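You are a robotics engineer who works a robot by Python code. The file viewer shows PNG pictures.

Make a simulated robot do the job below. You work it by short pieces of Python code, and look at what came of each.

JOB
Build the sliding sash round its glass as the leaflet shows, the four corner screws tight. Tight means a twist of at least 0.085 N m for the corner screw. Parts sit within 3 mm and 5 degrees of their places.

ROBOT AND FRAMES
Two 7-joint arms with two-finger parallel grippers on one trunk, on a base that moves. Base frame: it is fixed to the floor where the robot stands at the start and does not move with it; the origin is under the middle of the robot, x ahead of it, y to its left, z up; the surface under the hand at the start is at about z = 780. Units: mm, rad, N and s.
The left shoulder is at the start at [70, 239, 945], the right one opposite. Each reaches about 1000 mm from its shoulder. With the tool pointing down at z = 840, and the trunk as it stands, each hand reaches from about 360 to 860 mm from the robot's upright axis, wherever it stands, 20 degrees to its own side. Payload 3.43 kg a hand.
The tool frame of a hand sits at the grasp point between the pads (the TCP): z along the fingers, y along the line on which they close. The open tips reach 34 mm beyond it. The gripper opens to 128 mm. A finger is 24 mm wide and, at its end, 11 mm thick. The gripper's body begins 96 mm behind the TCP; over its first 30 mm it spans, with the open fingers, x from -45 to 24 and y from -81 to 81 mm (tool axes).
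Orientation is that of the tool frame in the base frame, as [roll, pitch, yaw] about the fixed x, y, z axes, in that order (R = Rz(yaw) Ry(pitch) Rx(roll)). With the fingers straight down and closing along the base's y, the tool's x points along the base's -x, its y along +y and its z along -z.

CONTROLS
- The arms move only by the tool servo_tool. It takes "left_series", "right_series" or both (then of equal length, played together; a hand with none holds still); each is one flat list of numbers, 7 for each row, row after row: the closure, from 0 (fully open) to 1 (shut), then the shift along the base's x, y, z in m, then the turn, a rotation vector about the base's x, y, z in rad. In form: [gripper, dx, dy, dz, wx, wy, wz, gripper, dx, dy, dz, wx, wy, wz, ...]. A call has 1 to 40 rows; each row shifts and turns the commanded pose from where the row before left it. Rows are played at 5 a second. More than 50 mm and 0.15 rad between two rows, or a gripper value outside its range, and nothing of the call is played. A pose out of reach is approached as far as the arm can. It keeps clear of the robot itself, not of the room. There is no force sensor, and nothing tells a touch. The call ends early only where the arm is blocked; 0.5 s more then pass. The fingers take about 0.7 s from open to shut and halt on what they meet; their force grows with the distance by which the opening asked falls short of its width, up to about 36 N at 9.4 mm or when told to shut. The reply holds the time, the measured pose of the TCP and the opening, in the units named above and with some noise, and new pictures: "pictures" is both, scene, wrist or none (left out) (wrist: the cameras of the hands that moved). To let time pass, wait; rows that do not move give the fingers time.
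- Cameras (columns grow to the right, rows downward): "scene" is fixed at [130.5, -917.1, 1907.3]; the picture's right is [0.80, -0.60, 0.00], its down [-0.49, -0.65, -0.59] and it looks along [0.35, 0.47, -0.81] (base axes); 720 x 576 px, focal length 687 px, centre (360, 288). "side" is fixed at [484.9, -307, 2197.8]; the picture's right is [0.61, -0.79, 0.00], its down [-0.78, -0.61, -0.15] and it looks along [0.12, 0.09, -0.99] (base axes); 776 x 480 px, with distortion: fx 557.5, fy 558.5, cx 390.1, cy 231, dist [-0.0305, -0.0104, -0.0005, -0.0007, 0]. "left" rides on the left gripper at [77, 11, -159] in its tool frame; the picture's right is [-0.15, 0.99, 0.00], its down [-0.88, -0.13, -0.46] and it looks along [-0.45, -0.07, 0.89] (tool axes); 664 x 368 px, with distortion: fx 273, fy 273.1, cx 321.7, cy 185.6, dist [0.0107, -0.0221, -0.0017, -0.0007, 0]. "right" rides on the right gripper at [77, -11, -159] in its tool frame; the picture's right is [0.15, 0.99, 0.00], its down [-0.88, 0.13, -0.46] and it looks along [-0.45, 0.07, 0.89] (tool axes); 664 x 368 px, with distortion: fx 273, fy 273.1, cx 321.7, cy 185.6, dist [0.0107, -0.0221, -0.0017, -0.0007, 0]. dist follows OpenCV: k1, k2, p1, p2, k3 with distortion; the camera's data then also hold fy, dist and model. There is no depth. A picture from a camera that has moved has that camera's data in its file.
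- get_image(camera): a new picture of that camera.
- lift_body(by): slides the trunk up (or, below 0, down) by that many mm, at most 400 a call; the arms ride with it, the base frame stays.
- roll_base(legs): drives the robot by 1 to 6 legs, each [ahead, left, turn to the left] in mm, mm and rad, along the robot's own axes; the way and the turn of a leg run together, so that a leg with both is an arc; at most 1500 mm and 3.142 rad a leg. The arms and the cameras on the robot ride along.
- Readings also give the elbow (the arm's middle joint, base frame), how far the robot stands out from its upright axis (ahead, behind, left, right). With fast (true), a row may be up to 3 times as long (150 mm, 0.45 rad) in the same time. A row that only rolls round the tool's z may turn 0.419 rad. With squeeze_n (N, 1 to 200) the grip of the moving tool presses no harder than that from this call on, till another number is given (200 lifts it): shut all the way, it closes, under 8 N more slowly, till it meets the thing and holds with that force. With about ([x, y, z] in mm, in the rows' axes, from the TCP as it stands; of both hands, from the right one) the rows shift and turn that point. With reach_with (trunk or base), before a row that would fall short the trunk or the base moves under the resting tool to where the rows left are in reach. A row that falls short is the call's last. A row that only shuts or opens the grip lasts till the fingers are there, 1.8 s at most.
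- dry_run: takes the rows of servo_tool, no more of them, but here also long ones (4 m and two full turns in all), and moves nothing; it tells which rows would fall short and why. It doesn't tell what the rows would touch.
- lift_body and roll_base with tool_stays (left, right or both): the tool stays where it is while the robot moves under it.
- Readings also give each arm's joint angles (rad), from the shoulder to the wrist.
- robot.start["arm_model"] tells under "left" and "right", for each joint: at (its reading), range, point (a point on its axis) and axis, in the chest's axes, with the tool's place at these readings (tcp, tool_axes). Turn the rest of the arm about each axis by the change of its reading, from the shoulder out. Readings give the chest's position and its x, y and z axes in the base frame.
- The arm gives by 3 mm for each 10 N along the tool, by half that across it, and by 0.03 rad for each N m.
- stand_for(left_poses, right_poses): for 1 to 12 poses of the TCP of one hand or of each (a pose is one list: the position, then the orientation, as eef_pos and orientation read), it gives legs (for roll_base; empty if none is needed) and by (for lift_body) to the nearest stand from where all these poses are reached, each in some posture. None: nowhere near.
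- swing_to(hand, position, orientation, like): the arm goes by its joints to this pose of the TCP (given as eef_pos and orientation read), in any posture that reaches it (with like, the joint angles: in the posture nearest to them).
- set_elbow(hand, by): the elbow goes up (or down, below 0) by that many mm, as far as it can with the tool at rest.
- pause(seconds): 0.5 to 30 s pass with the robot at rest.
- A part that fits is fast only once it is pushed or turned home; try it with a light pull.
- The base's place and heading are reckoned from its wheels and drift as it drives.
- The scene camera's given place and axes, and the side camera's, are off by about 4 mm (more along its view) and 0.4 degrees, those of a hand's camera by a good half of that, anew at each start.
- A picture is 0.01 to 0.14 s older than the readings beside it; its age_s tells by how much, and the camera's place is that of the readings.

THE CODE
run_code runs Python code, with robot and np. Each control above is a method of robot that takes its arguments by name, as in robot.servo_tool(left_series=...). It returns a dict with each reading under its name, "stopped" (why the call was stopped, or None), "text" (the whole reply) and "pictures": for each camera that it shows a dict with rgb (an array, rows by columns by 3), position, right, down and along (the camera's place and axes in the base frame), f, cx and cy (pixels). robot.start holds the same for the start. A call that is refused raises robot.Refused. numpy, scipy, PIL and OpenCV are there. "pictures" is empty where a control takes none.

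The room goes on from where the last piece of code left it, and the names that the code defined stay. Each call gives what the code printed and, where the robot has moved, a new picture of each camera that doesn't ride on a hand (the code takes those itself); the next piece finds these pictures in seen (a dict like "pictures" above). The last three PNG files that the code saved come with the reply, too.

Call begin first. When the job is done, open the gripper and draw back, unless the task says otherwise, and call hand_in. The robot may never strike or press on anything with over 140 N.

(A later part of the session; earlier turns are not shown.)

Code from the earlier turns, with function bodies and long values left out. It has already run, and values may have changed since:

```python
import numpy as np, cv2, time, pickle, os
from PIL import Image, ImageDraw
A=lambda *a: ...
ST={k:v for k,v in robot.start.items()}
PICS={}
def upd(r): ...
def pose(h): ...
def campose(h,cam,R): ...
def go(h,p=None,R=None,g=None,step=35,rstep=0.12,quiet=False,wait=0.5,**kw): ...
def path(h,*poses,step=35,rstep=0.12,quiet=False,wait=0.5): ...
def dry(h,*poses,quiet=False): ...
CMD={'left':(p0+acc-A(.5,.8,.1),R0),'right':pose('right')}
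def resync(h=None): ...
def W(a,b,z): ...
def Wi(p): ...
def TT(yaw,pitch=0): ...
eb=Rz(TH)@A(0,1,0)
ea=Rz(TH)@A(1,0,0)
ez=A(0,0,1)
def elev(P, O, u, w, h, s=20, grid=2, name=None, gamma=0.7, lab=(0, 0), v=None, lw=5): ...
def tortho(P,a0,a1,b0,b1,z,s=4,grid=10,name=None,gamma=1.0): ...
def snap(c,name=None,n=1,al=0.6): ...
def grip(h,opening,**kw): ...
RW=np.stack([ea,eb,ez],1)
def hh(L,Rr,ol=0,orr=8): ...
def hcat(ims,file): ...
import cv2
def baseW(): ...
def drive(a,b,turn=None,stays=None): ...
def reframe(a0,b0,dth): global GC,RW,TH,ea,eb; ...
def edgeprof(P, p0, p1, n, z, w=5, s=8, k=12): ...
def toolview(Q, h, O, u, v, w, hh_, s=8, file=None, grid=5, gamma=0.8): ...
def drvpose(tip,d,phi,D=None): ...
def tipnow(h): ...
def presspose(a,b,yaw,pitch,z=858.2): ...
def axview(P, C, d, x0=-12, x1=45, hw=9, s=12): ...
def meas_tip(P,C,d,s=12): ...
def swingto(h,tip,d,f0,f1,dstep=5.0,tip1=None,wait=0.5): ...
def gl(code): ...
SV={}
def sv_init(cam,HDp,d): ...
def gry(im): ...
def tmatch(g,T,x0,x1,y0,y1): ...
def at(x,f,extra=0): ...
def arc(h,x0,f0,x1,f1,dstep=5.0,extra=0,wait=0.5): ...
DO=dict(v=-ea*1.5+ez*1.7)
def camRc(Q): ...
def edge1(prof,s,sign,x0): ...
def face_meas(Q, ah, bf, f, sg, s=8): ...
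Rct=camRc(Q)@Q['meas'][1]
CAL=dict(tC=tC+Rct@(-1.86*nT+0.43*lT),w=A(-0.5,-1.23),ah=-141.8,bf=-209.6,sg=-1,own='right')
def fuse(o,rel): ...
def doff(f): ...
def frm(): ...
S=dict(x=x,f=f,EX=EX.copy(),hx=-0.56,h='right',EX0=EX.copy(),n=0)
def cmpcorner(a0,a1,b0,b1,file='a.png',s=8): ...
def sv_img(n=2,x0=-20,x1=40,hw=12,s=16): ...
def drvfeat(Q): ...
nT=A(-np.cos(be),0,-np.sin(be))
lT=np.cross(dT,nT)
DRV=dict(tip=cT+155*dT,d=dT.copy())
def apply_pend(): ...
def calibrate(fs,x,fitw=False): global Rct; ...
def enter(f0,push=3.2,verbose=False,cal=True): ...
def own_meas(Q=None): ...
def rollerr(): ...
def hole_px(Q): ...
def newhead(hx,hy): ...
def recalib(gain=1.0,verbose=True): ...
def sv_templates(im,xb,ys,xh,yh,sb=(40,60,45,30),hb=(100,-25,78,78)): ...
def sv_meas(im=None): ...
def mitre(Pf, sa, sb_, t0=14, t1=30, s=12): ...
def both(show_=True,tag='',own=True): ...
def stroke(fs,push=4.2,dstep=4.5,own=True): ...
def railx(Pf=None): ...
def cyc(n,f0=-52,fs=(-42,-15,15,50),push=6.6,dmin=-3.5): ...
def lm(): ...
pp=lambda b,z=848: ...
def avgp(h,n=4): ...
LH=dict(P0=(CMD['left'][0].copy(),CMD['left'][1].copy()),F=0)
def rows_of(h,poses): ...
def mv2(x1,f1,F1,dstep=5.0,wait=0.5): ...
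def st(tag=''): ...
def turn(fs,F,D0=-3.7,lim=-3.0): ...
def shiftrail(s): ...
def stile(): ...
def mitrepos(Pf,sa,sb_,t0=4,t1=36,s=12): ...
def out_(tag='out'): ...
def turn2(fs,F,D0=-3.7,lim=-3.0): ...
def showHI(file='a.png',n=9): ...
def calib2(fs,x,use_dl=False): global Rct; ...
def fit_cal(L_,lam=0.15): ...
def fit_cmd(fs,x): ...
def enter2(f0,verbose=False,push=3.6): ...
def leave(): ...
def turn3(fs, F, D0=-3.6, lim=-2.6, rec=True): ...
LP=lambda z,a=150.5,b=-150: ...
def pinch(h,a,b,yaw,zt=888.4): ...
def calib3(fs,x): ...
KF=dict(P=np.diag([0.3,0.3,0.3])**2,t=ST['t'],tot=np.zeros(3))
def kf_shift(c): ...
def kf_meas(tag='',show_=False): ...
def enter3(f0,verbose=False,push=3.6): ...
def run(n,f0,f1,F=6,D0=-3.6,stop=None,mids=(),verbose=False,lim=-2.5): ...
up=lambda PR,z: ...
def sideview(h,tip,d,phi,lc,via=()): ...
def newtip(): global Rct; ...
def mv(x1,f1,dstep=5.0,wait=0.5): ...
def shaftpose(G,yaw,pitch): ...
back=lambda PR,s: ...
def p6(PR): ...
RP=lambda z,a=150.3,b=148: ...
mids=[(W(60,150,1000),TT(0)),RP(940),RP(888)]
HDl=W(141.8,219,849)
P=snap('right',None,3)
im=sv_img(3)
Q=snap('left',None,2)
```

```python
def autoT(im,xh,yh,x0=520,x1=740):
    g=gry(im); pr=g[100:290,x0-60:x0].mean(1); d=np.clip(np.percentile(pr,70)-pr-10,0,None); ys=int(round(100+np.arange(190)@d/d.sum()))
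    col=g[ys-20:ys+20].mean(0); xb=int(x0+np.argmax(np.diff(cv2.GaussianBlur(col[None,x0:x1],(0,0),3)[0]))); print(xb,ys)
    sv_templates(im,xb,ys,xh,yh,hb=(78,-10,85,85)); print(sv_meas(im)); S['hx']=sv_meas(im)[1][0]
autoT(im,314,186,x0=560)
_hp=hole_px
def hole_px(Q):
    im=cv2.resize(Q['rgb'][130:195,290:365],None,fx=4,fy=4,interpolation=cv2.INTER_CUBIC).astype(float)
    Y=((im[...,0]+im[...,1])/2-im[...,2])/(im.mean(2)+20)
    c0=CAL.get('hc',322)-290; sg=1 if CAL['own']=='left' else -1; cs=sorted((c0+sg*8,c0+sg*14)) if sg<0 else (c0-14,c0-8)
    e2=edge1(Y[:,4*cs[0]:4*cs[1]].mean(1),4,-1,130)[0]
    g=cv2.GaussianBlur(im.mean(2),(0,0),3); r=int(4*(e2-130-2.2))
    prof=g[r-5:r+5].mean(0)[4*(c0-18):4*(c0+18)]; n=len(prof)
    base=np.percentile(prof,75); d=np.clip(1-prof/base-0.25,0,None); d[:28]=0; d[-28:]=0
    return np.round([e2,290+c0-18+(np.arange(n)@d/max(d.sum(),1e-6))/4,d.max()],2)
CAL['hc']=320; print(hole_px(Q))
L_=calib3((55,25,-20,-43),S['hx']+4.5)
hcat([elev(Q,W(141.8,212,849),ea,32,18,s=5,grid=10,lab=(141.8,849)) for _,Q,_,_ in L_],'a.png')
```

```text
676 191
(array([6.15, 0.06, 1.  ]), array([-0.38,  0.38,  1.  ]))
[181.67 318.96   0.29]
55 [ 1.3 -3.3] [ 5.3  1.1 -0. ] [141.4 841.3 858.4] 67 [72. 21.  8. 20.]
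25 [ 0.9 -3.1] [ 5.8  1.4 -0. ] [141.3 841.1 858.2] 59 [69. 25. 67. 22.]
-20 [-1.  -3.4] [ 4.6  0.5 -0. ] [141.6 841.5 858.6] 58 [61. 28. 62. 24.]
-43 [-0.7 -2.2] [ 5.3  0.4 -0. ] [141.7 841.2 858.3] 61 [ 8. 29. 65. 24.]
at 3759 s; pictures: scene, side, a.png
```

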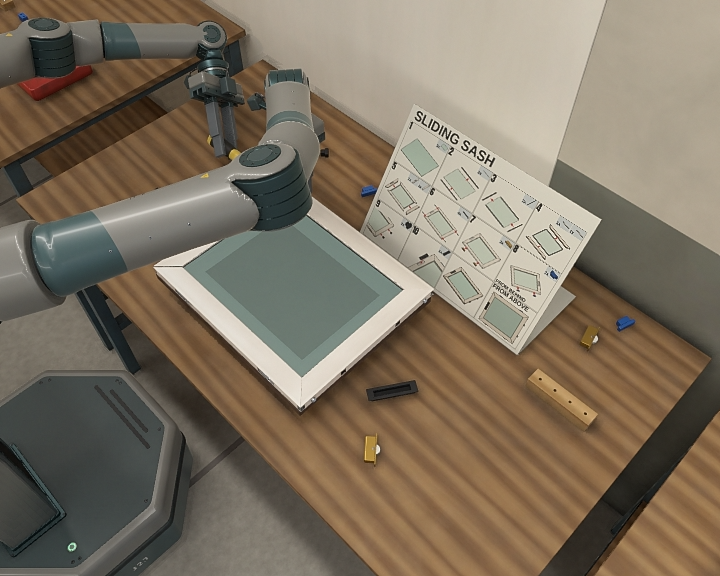

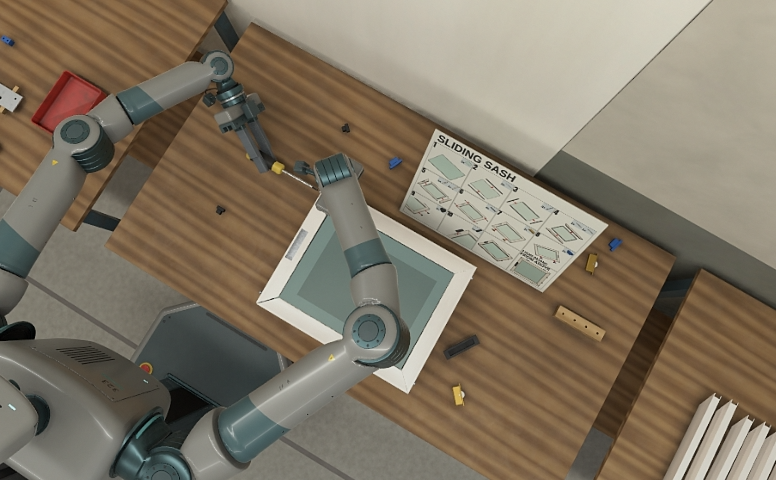

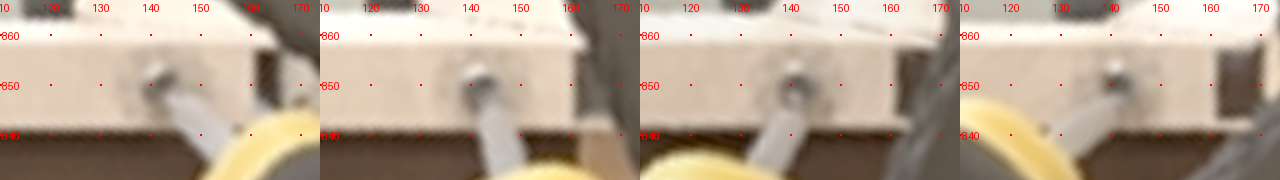

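```python
c,UL=fit_cal(L_,0.1)
def proj_c(Q,Xc):
    K=np.array([[Q['f'],0,Q['cx']],[0,Q.get('fy',Q['f']),Q['cy']],[0,0,1.]]); return cv2.projectPoints(np.array(Xc,float).reshape(-1,3),np.zeros(3),np.zeros(3),K,np.array(Q.get('dist',[0]*5),float))[0].reshape(-1,2)
def overlay(Q,tC,s=14,box=(315,200,355,235)):
    I=Image.fromarray(Q['rgb'][box[1]:box[3],box[0]:box[2]]).resize(((box[2]-box[0])*s,(box[3]-box[1])*s),Image.BICUBIC); D=ImageDraw.Draw(I)
    d=Rct@DRV['d']; n=Rct@nT; l=Rct@lT
    for back_,r,col in ((0,0.3,(255,0,0)),(15,3,(0,255,0)),(101,3,(0,0,255))):
        X=[tC-d*back_+r*(n*np.cos(t)+l*np.sin(t)) for t in np.linspace(0,6.3,24)]; uv=(proj_c(Q,X)-A(box[0],box[1])+0.5)*s; D.line([tuple(x) for x in uv],fill=col)
    return I
tCn=CAL['tC']+Rct@(c[0]*nT+c[1]*lT)
hcat([overlay(L_[1][1],tCn),overlay(L_[2][1],tCn)],'a.png')
```

```text
cam dn,dl,wa [ 0.861 -1.572 -0.506] [-0.03  0.09 -0.18  0.11 -0.16 -0.03]
at 3759 s; pictures: a.png
```

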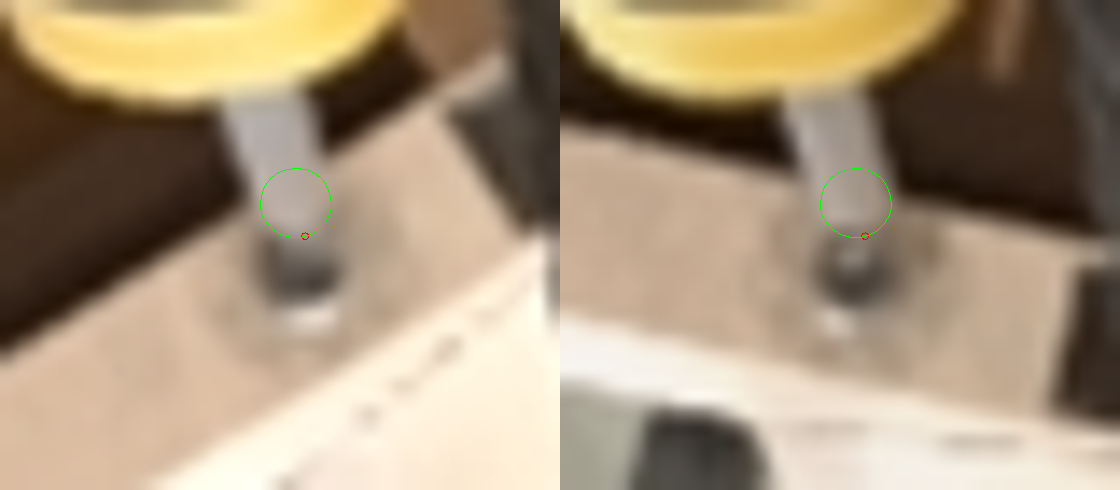

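```python
kf_shift(c); DO['v']=DO['v']+ez*2.5-ea*0.7; fit_cmd((-43,5,55),S['hx']+3.5); KF.update(P=np.diag([0.4,0.4,0.3])**2,tot=np.zeros(3))
ok=run(2,-43,55,F=6,D0=-4.0,mids=(-15,),lim=-2.4,verbose=True)
hcat([overlay(S['Q'],CAL['tC']),Image.fromarray(SV['last'])],'a.png')
```

```text
cal -43 own [-2.   0.4] v -2.1 depth 4.40 push 0.9 head -0.38 mitre 2.98  q 0.98 1.00 [181.7  319.48]
cal 5 own [-1.6  0.1] v -1.3 depth 3.97 push 0.5 head -0.38 mitre 2.76  q 0.99 1.00 [181.17 320.17]
cal 55 own [-0.2 -0.4] v 0.5 depth 3.72 push 0.2 head -0.38 mitre 2.76  q 0.97 1.00 [181.24 322.25]
cmd a,z,n,l [-0.575  1.163 -1.407  0.743] [0.126 0.254] ax 0.5299999999999997
aim own [-0.4 -0.6] v -0.6 r -0.5 dp 1.3 tot [-0.1  0.2 -0.1]
in own  v 0.1 depth -2.53 push 0.4 head -0.38 mitre 3.11  q 0.97 1.00 
out own [-0.2  0.3] v -0.1 r 0.5 dp 2.7 tot [-0.5  0.  -0.1]
1 ent (0, 0, -2.5) depth [-3.2, -2.7] push 3.3 head -0.38 -> -0.69 mitre (-0.09, 1.88) e [-0.1  0.3] kf [-0.5  0.  -0.1] ax 0.4 [180.79 322.29] t 3778
aim own [-0.7 -0.8] v -0.7 r -0.3 dp 2.5 tot [-0.6  0.2 -0.1]
aim own [-0.8  0.3] v -1.1 depth 1.77 push 0.2 head -0.62 mitre 2.51  q 0.97 0.98 [180.74 319.6 ]
aim own [-1.  -0.3] v -1.2 depth 2.27 push 0.2 head -0.62 mitre 2.51  q 0.98 0.98 [180.74 319.79]
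aim own [1.1 0.2] v 0.9 depth 1.83 push 0.2 head -0.62 mitre 2.51  q 0.97 0.98 [180.78 319.83]
aim own [ 0.4 -0. ] v 0.1 depth 2.21 push 0.1 head -0.62 mitre 2.52  q 0.98 0.99 [180.8  319.75]
in own  v -0.2 depth -2.66 push 0.9 head -0.75 mitre 2.92  q 0.97 0.99 
out own [1.6 0.9] v 1.6 r 0.3 dp 1.7 tot [-0.8  0.1 -0.1]
2 ent (0, 4, -2.7) depth [-3.5, -3.6] push 2.4 head -0.75 -> -1.09 mitre (0.15, 1.6) e [1.6 0.9] kf [-0.8  0.1 -0.1] ax 0.4 [180.15 321.96] t 3796
at 3796 s; pictures: scene, side, a.png
```

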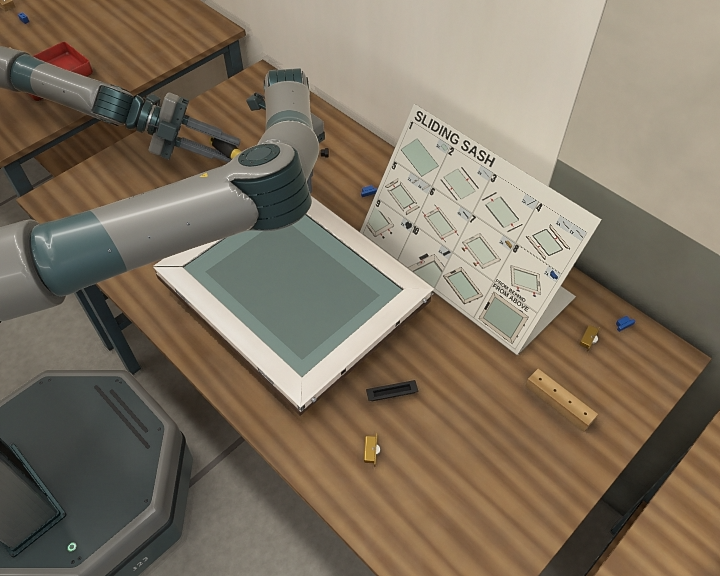

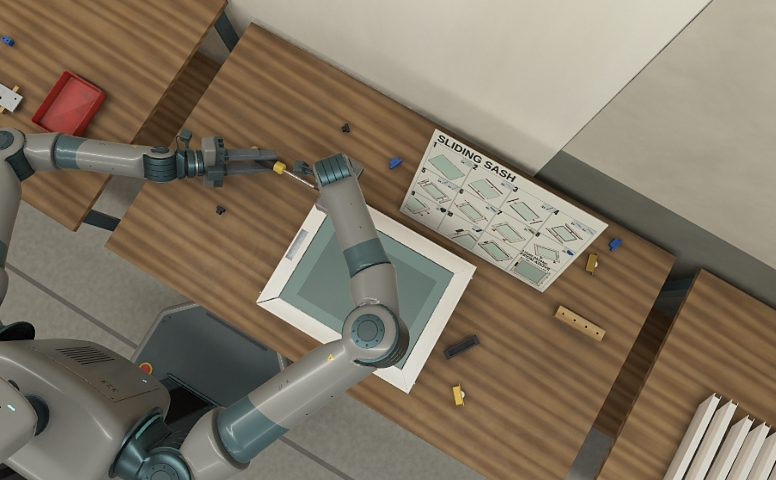

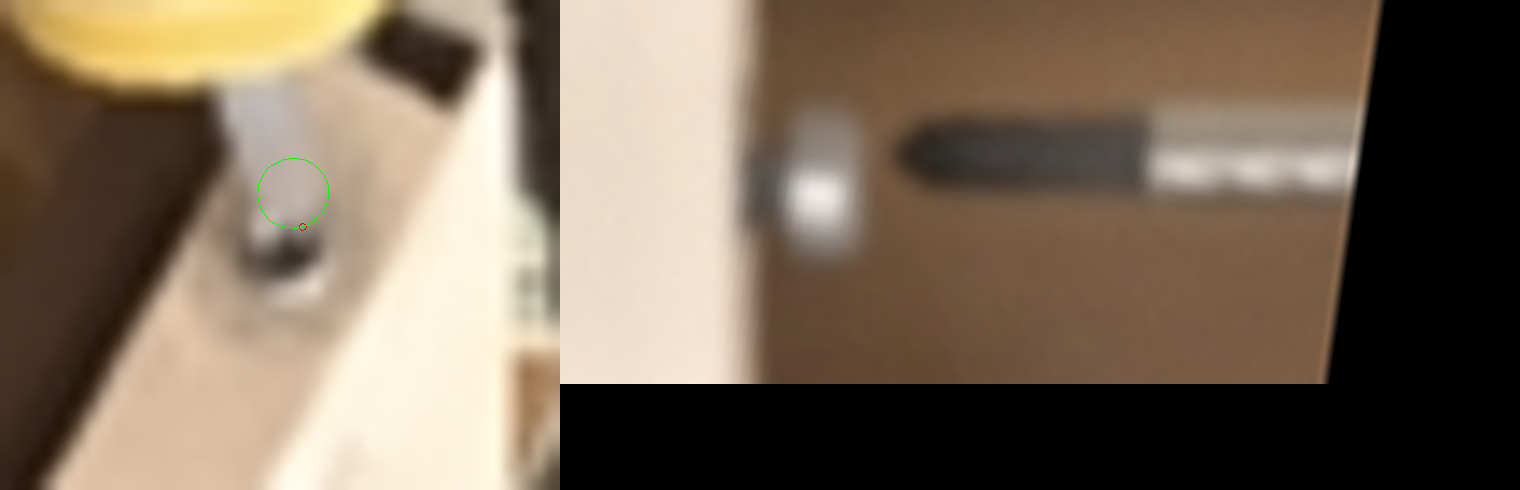

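```python
ok=run(7,-43,55,F=6.5,D0=-3.7,mids=(-15,),lim=-2.2)
Pn=snap('right',None,3); Pf=dict(SV['P']); Pf['rgb']=Pn['rgb']; tortho(Pf,120,180,160,230,858.2,s=12,grid=10,gamma=1.5,name='a.png')
```

```text
3 ent (0, 0, -3.5) depth [-3.7, -3.6] push 2.2 head -1.12 -> -1.53 mitre (0.15, 1.62) e [0.9 0.8] kf [-1.   0.2 -0.1] ax 0.4 [179.76 321.76] t 3810
4 ent (0, 1, -3.5) depth [-3.9, -3.9] push 2.1 head -1.62 -> -1.91 mitre (0.26, 1.45) e [ 0.6 -0.3] kf [-1.4  0.3 -0.1] ax 0.5 [179.23 322.44] t 3825
5 ent (0, 1, -3.2) depth [-3.8, -3.7] push 2.1 head -1.94 -> -2.34 mitre (0.31, 1.41) e [0.2 1.4] kf [-1.9  0.3 -0.1] ax 0.2 [178.82 322.13] t 3840
6 ent (0, 1, -3.4) depth [-4.0, -3.8] push 2.1 head -2.31 -> -2.71 mitre (0.27, 1.43) e [ 0.  -0.6] kf [-2.   0.5 -0.2] ax 0.2 [178.02 321.95] t 3854
7 ent (0, 0, -3.7) depth [-4.2, -4.0] push 1.9 head -2.69 -> -3.09 mitre (0.52, 1.09) e [-0.3  1. ] kf [-2.2  0.5 -0.2] ax 0.2 [177.5 322.4] t 3868
8 ent (0, 0, -2.5) depth [-3.9, -4.0] push 1.8 head -3.12 -> -3.50 mitre (0.5, 1.13) e [0.1 0.2] kf [-2.5  0.4 -0.1] ax -0.1 [176.98 322.28] t 3882
9 ent (0, 0, -2.4) depth [-4.0, -4.0] push 1.8 head -3.38 -> -3.81 mitre (0.5, 1.13) e [ 0.2 -0.3] kf [-3.   0.3 -0.1] ax -0.4 [176.56 322.24] t 3897
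at 3897 s; pictures: scene, side, a.png
```

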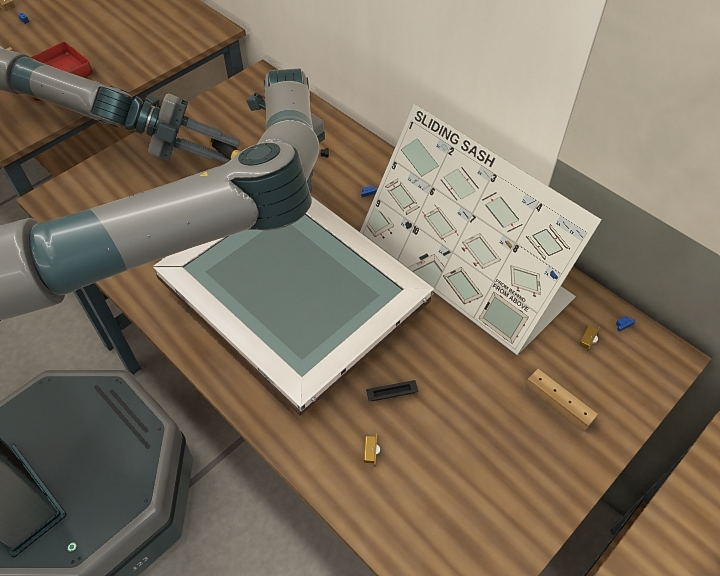

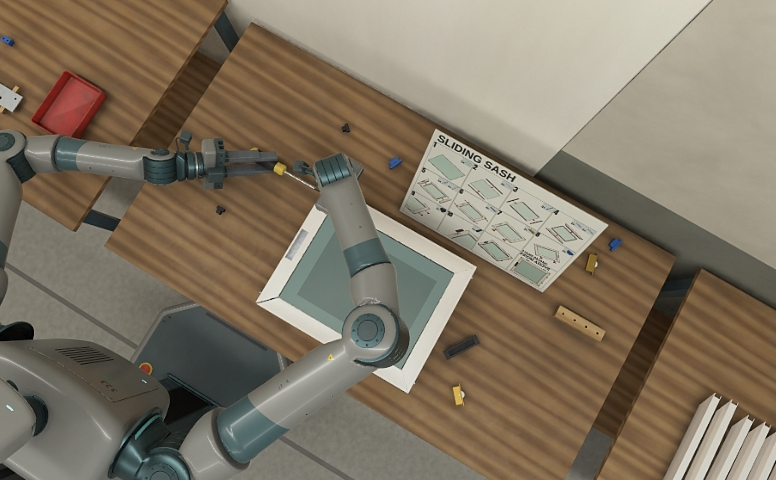

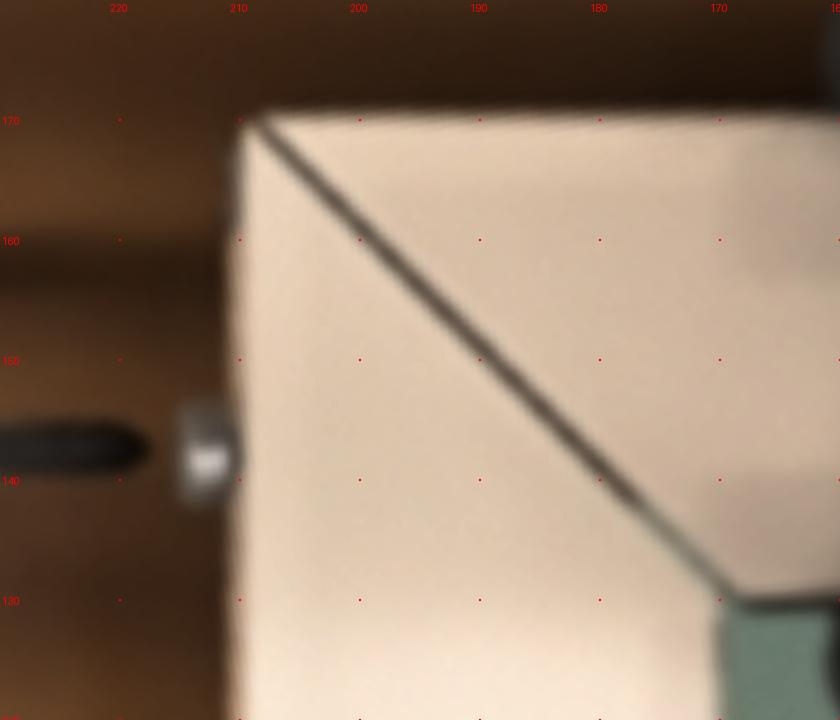

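```python
CAL['bf']=210
ok=run(5,-43,55,F=7.5,D0=-3.9,mids=(-10,),lim=-2.4)
Pn=snap('right',None,3); Pf=dict(SV['P']); Pf['rgb']=Pn['rgb']; tortho(Pf,120,180,160,230,858.2,s=12,grid=10,gamma=1.5,name='a.png'); print(mitrepos(Pf,1,1))
```

```text
10 ent (0, 0, -3.1) depth [-4.0, -3.7] push 2.4 head -3.62 -> -4.34 mitre (0.83, 0.62) e [-0.3 -0.4] kf [-3.4  0.4 -0.1] ax -0.3 [175.99 322.25] t 3912
11 ent (0, 1, -3.7) depth [-4.3, -4.3] push 2.4 head -4.25 -> -4.53 mitre (0.91, 0.48) e [1.3 0.9] kf [-3.3  0.5 -0.1] ax 0.0 [175.2  321.27] t 3929
12 ent (0, 1, -3.3) depth [-4.2, -4.0] push 2.6 head -4.69 -> -4.97 mitre (0.93, 0.46) e [1.  1.6] kf [-3.5  0.4 -0.1] ax 0.2 [174.92 322.09] t 3947
13 ent (0, 2, -2.7) depth [-4.3, -4.3] push 2.3 head -4.88 -> -5.25 mitre (1.0, 0.37) e [2.8 0.9] kf [-2.9  0.9 -0.2] ax 0.5 [173.68 321.65] t 3964
14 ent (0, 2, -2.1) depth [-4.3, -4.0] push 2.2 head -5.06 -> -5.56 mitre (1.02, 0.36) e [3.  1.7] kf [-2.2  1.3 -0.3] ax 0.6 [173.06 321.76] t 3982
[(0.94, 0.49), (1.02, 0.36), (1.17, 0.19)]
at 3982 s; pictures: scene, side, a.png
```

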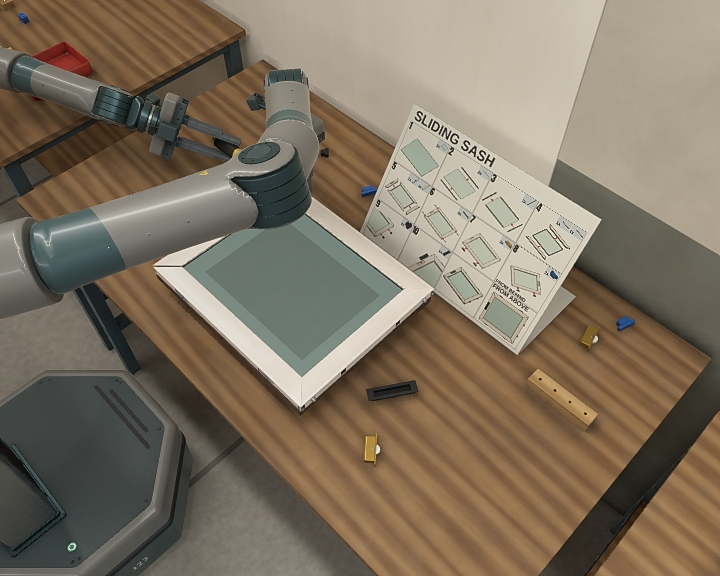

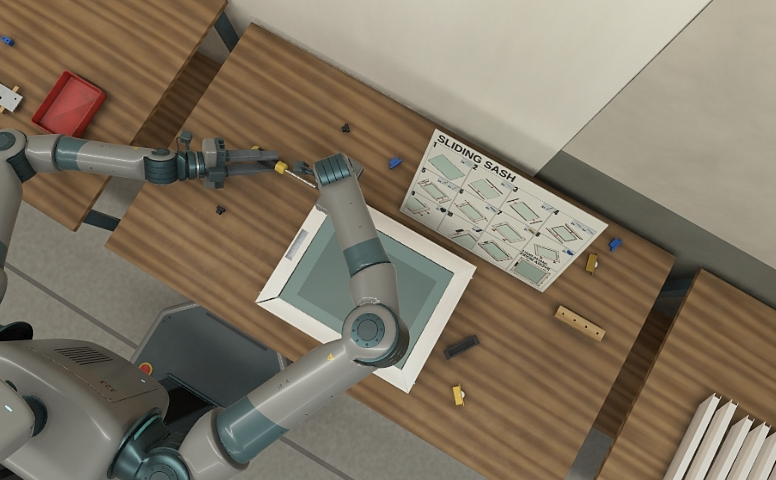

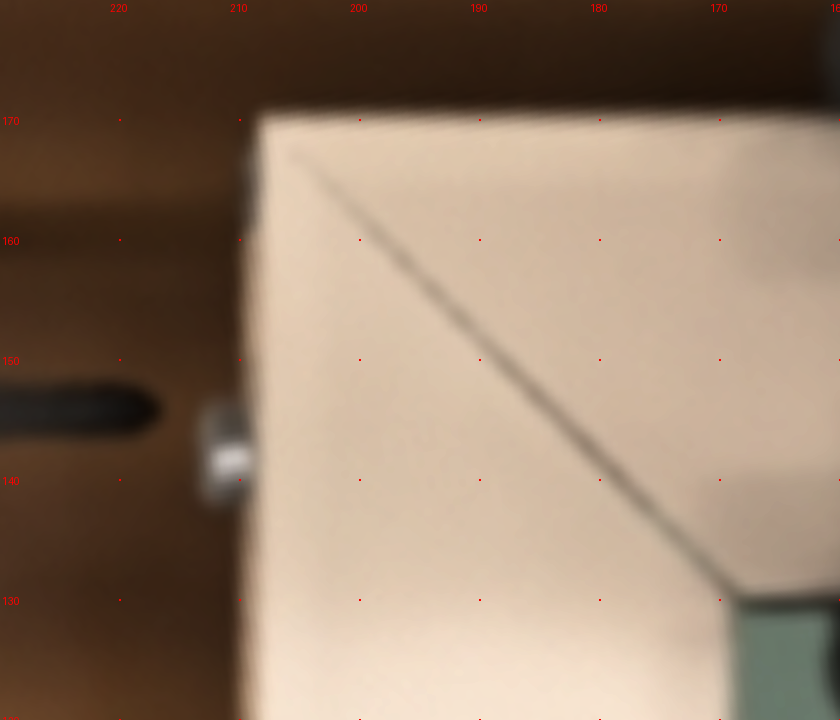

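```python
mv(12,0,dstep=6.8); path('left',at(45,0),at(45,0,A(0,0,70)),quiet=True)
def stileL():
    Pn=snap('right',None,2); Pf=dict(SV['P']); Pf['rgb']=Pn['rgb']
    return np.round([edgeprof(Pf,(90,169),(120,169),(0,-1),858.2,w=4)[:,1].mean(),edgeprof(Pf,(-60,171),(-20,171),(0,-1),858.2,w=5)[:,1].mean(),edgeprof(Pf,(0,145),(85,145),(0,-1),858.2,w=5)[:,1].mean()],2),mitrepos(Pf,1,1)
print(stileL(),avgp('right',3)); p,R=CMD['right']; path('right',(p+eb*1.2,R),quiet=True); print(stileL(),avgp('right',3))
grip('right',52); p,R=CMD['right']; go('right',p+A(0,0,50),R,quiet=True); grip('right',0)
c4=campose('right',W(100,-10,1200),TT(0,-12)); c5=campose('right',W(-130,-10,1200),TT(0,-12))
path('right',c4,quiet=True); P=snap('right',None,3); PICS['ov9']=P; I1=tortho(P,20,200,-240,240,858.2,s=3,grid=20,gamma=1.3)
path('right',c5,quiet=True); P=snap('right',None,3); PICS['ov10']=P; I2=tortho(P,-200,20,-240,240,858.2,s=3,grid=20,gamma=1.3)
Image.fromarray(np.vstack([np.array(I1),np.array(I2)])).save('a.png')
```

```text
(array([169.52, 170.57, 142.89]), [(0.89, 0.58), (0.92, 0.49), (1.03, 0.28)]) [149.14 148.84 888.3 ]
(array([169.14, 170.09, 142.57]), [(1.03, 0.34), (1.23, 0.12), (-3.45, -0.01)]) [149.12 149.45 888.3 ]
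right opening 52.2
right opening 0.1
at 4002 s; pictures: scene, side, a.png
```

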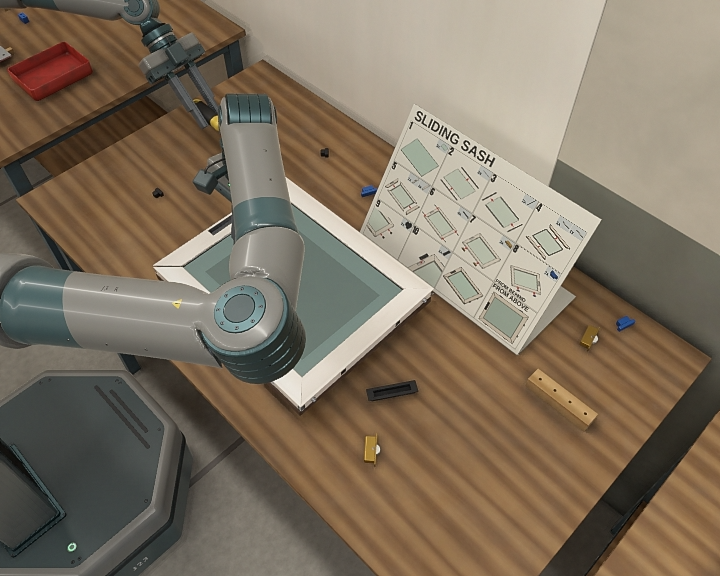

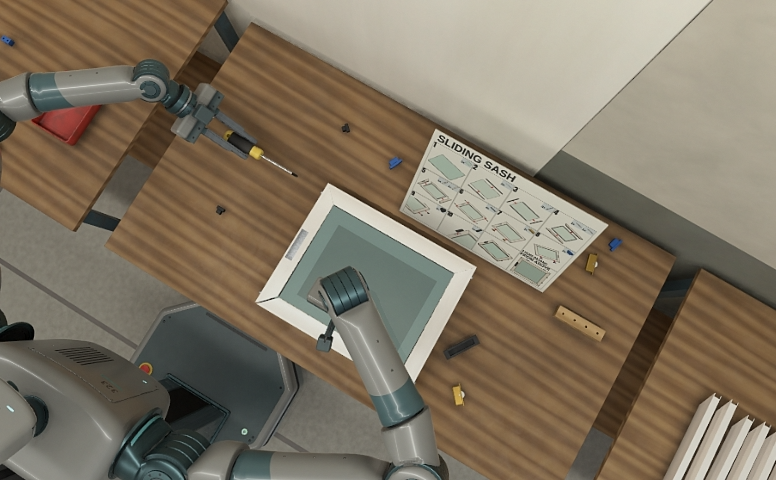

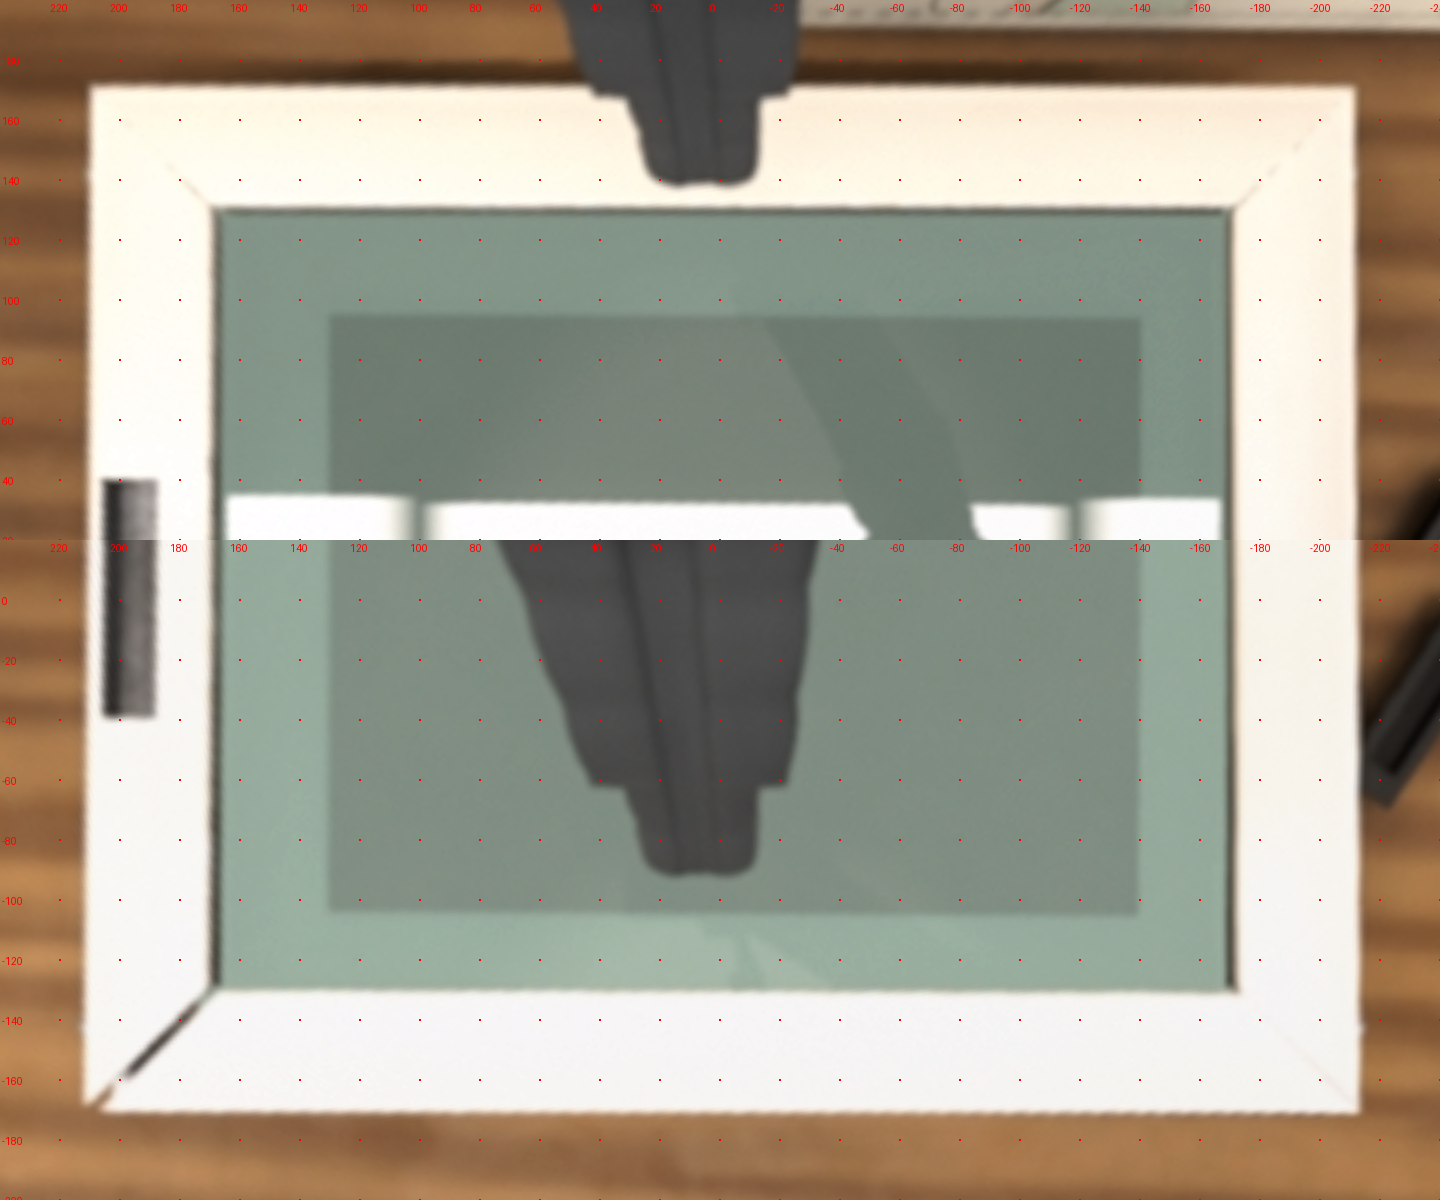

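```python
drive(-735,372); r=upd(robot.lift_body(by=60)); resync(); print(ST['chest position'],Wi(pose('left')[0]),Wi(pose('right')[0]))
RP=lambda z,a=-150.3,b=146:(W(a,b,z),TT(-90))
mids=[(W(-170,130,1000),TT(-30)),RP(940),RP(888)]
print([hh(CMD['left'],m,32,52) for m in mids]); print(dry('right',*mids))
HDl=W(-141.8,217,849)
print(dry('left',drvpose(HDl+eb*45+ez*60,-eb,0),drvpose(HDl+eb*40,-eb,0),drvpose(HDl-eb*10,-eb,0),drvpose(HDl-eb*10,-eb,-45),drvpose(HDl-eb*10,-eb,0),drvpose(HDl-eb*10,-eb,58)))
```

```text
drive None [-736.6  373.6   -0.1] L [-64. 454. 930.] R [-291.   27. 1029.]
[-275.2, 51.8, 1231.2] [-66.487 452.516 990.1  ] [-291.971   27.457 1089.4  ]
[np.float64(247.8), np.float64(203.2), np.float64(181.5)]
6 rows: every row is in reach
True
10 rows: every row is in reach
True
at 4007 s; pictures: scene, side
```

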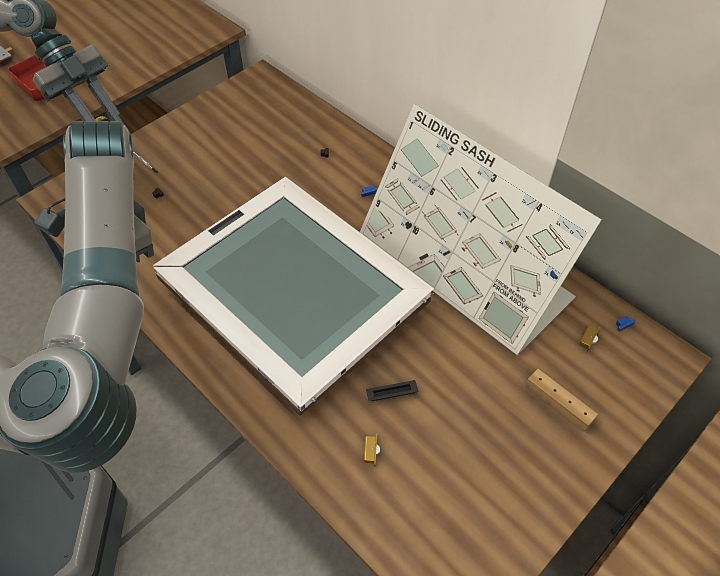

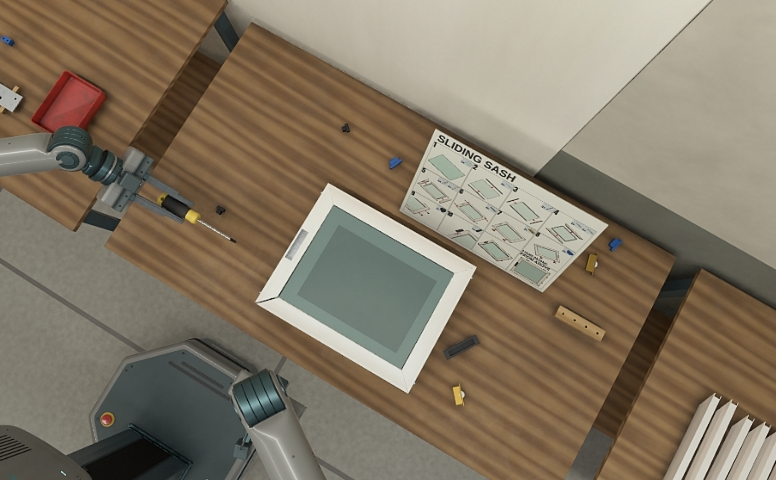

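```python
path('right',*mids[:2],quiet=True); grip('right',52); path('right',RP(900),quiet=True,step=20); print(avgp('right'))
P=snap('right',None,3); PICS['pn3']=P
tortho(P,-200,-100,120,260,858.2,s=8,grid=10,gamma=1.5,name='a.png')
E=edgeprof(P,(-170,60),(-170,115),(-1,0),858.2,w=6); print(np.polyfit(E[:,1],E[:,0],1))
E=edgeprof(P,(-110,171),(40,171),(0,-1),858.2,w=6); print(np.polyfit(E[:,0],E[:,1],1))
```

```text
right opening 51.7
[-149.13  144.    900.25]
[   0.001 -170.172]
[ -0.01  172.052]
at 4016 s; pictures: scene, side, a.png
```

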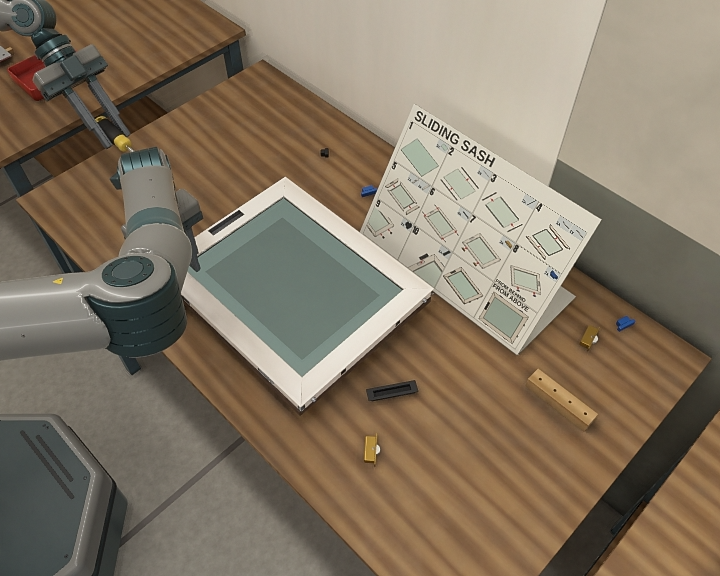

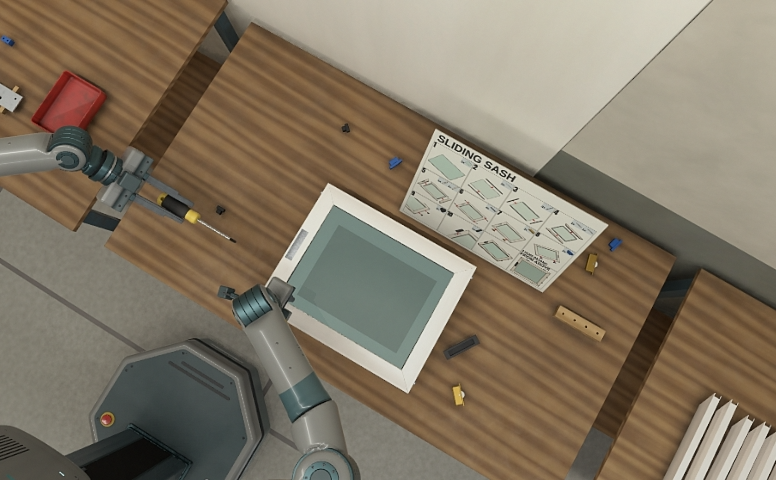

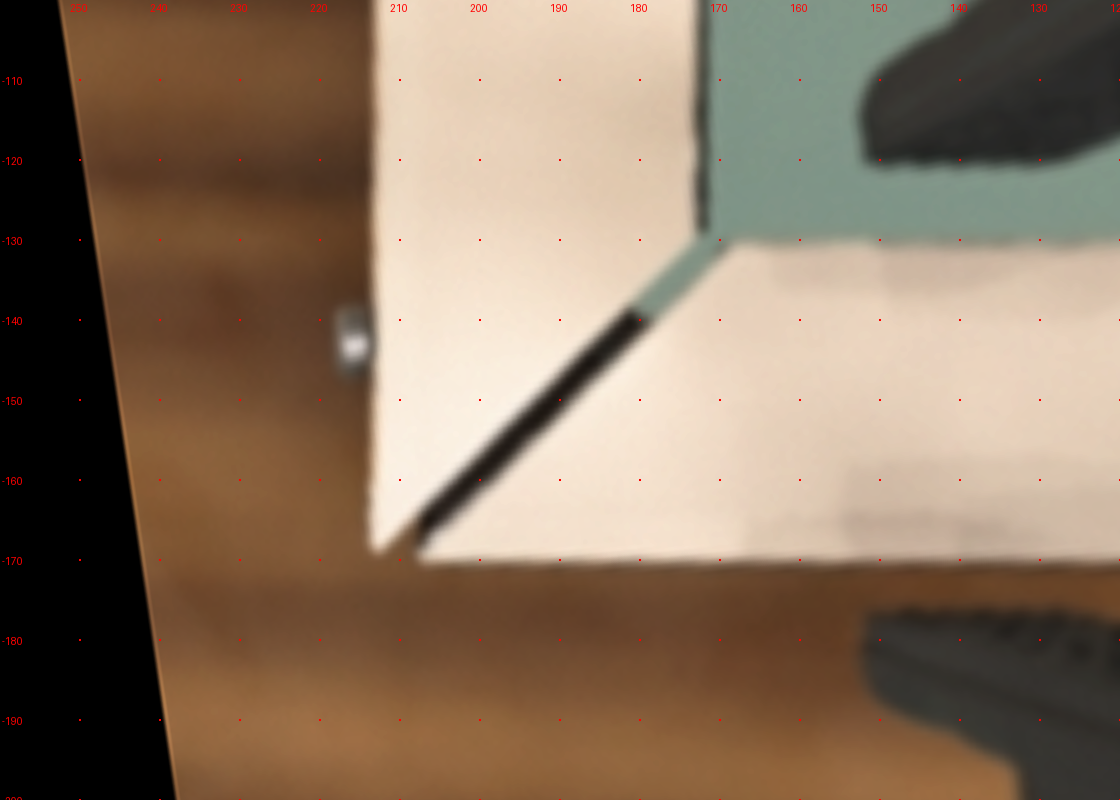

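```python
pinch('right',-150.0,145,-90)
p0=avgp('right',3); p,R=CMD['right']; path('right',(p+eb*3.4,R),quiet=True,step=1.5); p1=avgp('right',3); print(p1-p0)
LH.update(P0=(CMD['right'][0].copy(),CMD['right'][1].copy()),F=0)
sv_init('right',W(-141.8,221,849),-eb.copy()); SV['corner']=(-1,1)
CAL.update(ah=-141.8,bf=213,sg=-1,w=A(0,-0.63),ax=0); DO['v']=np.zeros(3); S.update(EX=np.zeros(3),EX0=np.zeros(3),n=0,ox=0)
path('left',at(45,0,A(0,0,60)),at(40,0),quiet=True); path('left',at(12,0),quiet=True,step=10); S['x']=12; S['f']=0; mv(6,0)
im=sv_img(3); Image.fromarray(im).save('a.png'); print(RW.T@SV['v'],own_meas(),sv_meas(im))
tortho(SV['Pf'],-180,-120,160,230,858.2,s=12,grid=10,gamma=1.5,name='c.png')
```

```text
888.43 -150.33599999999998 [-148.76  144.54  886.5 ]
889.9499999999999 -151.20399999999998 [-151.57  142.94  889.  ]
889.4699999999999 -150.105 [-149.11  144.15  889.8 ]
right opening 41.8
right opening 39.7
right opening 39.5
[-149.72  142.71  889.5 ]
[-1.24  2.2  -0.7 ]
[0.997 0.    0.075] [ 0.273 -1.52 ] (array([ 5.65, -0.88,  0.98]), array([-2.12,  0.56,  0.97]))
at 4043 s; pictures: scene, side, a.png, c.png
```

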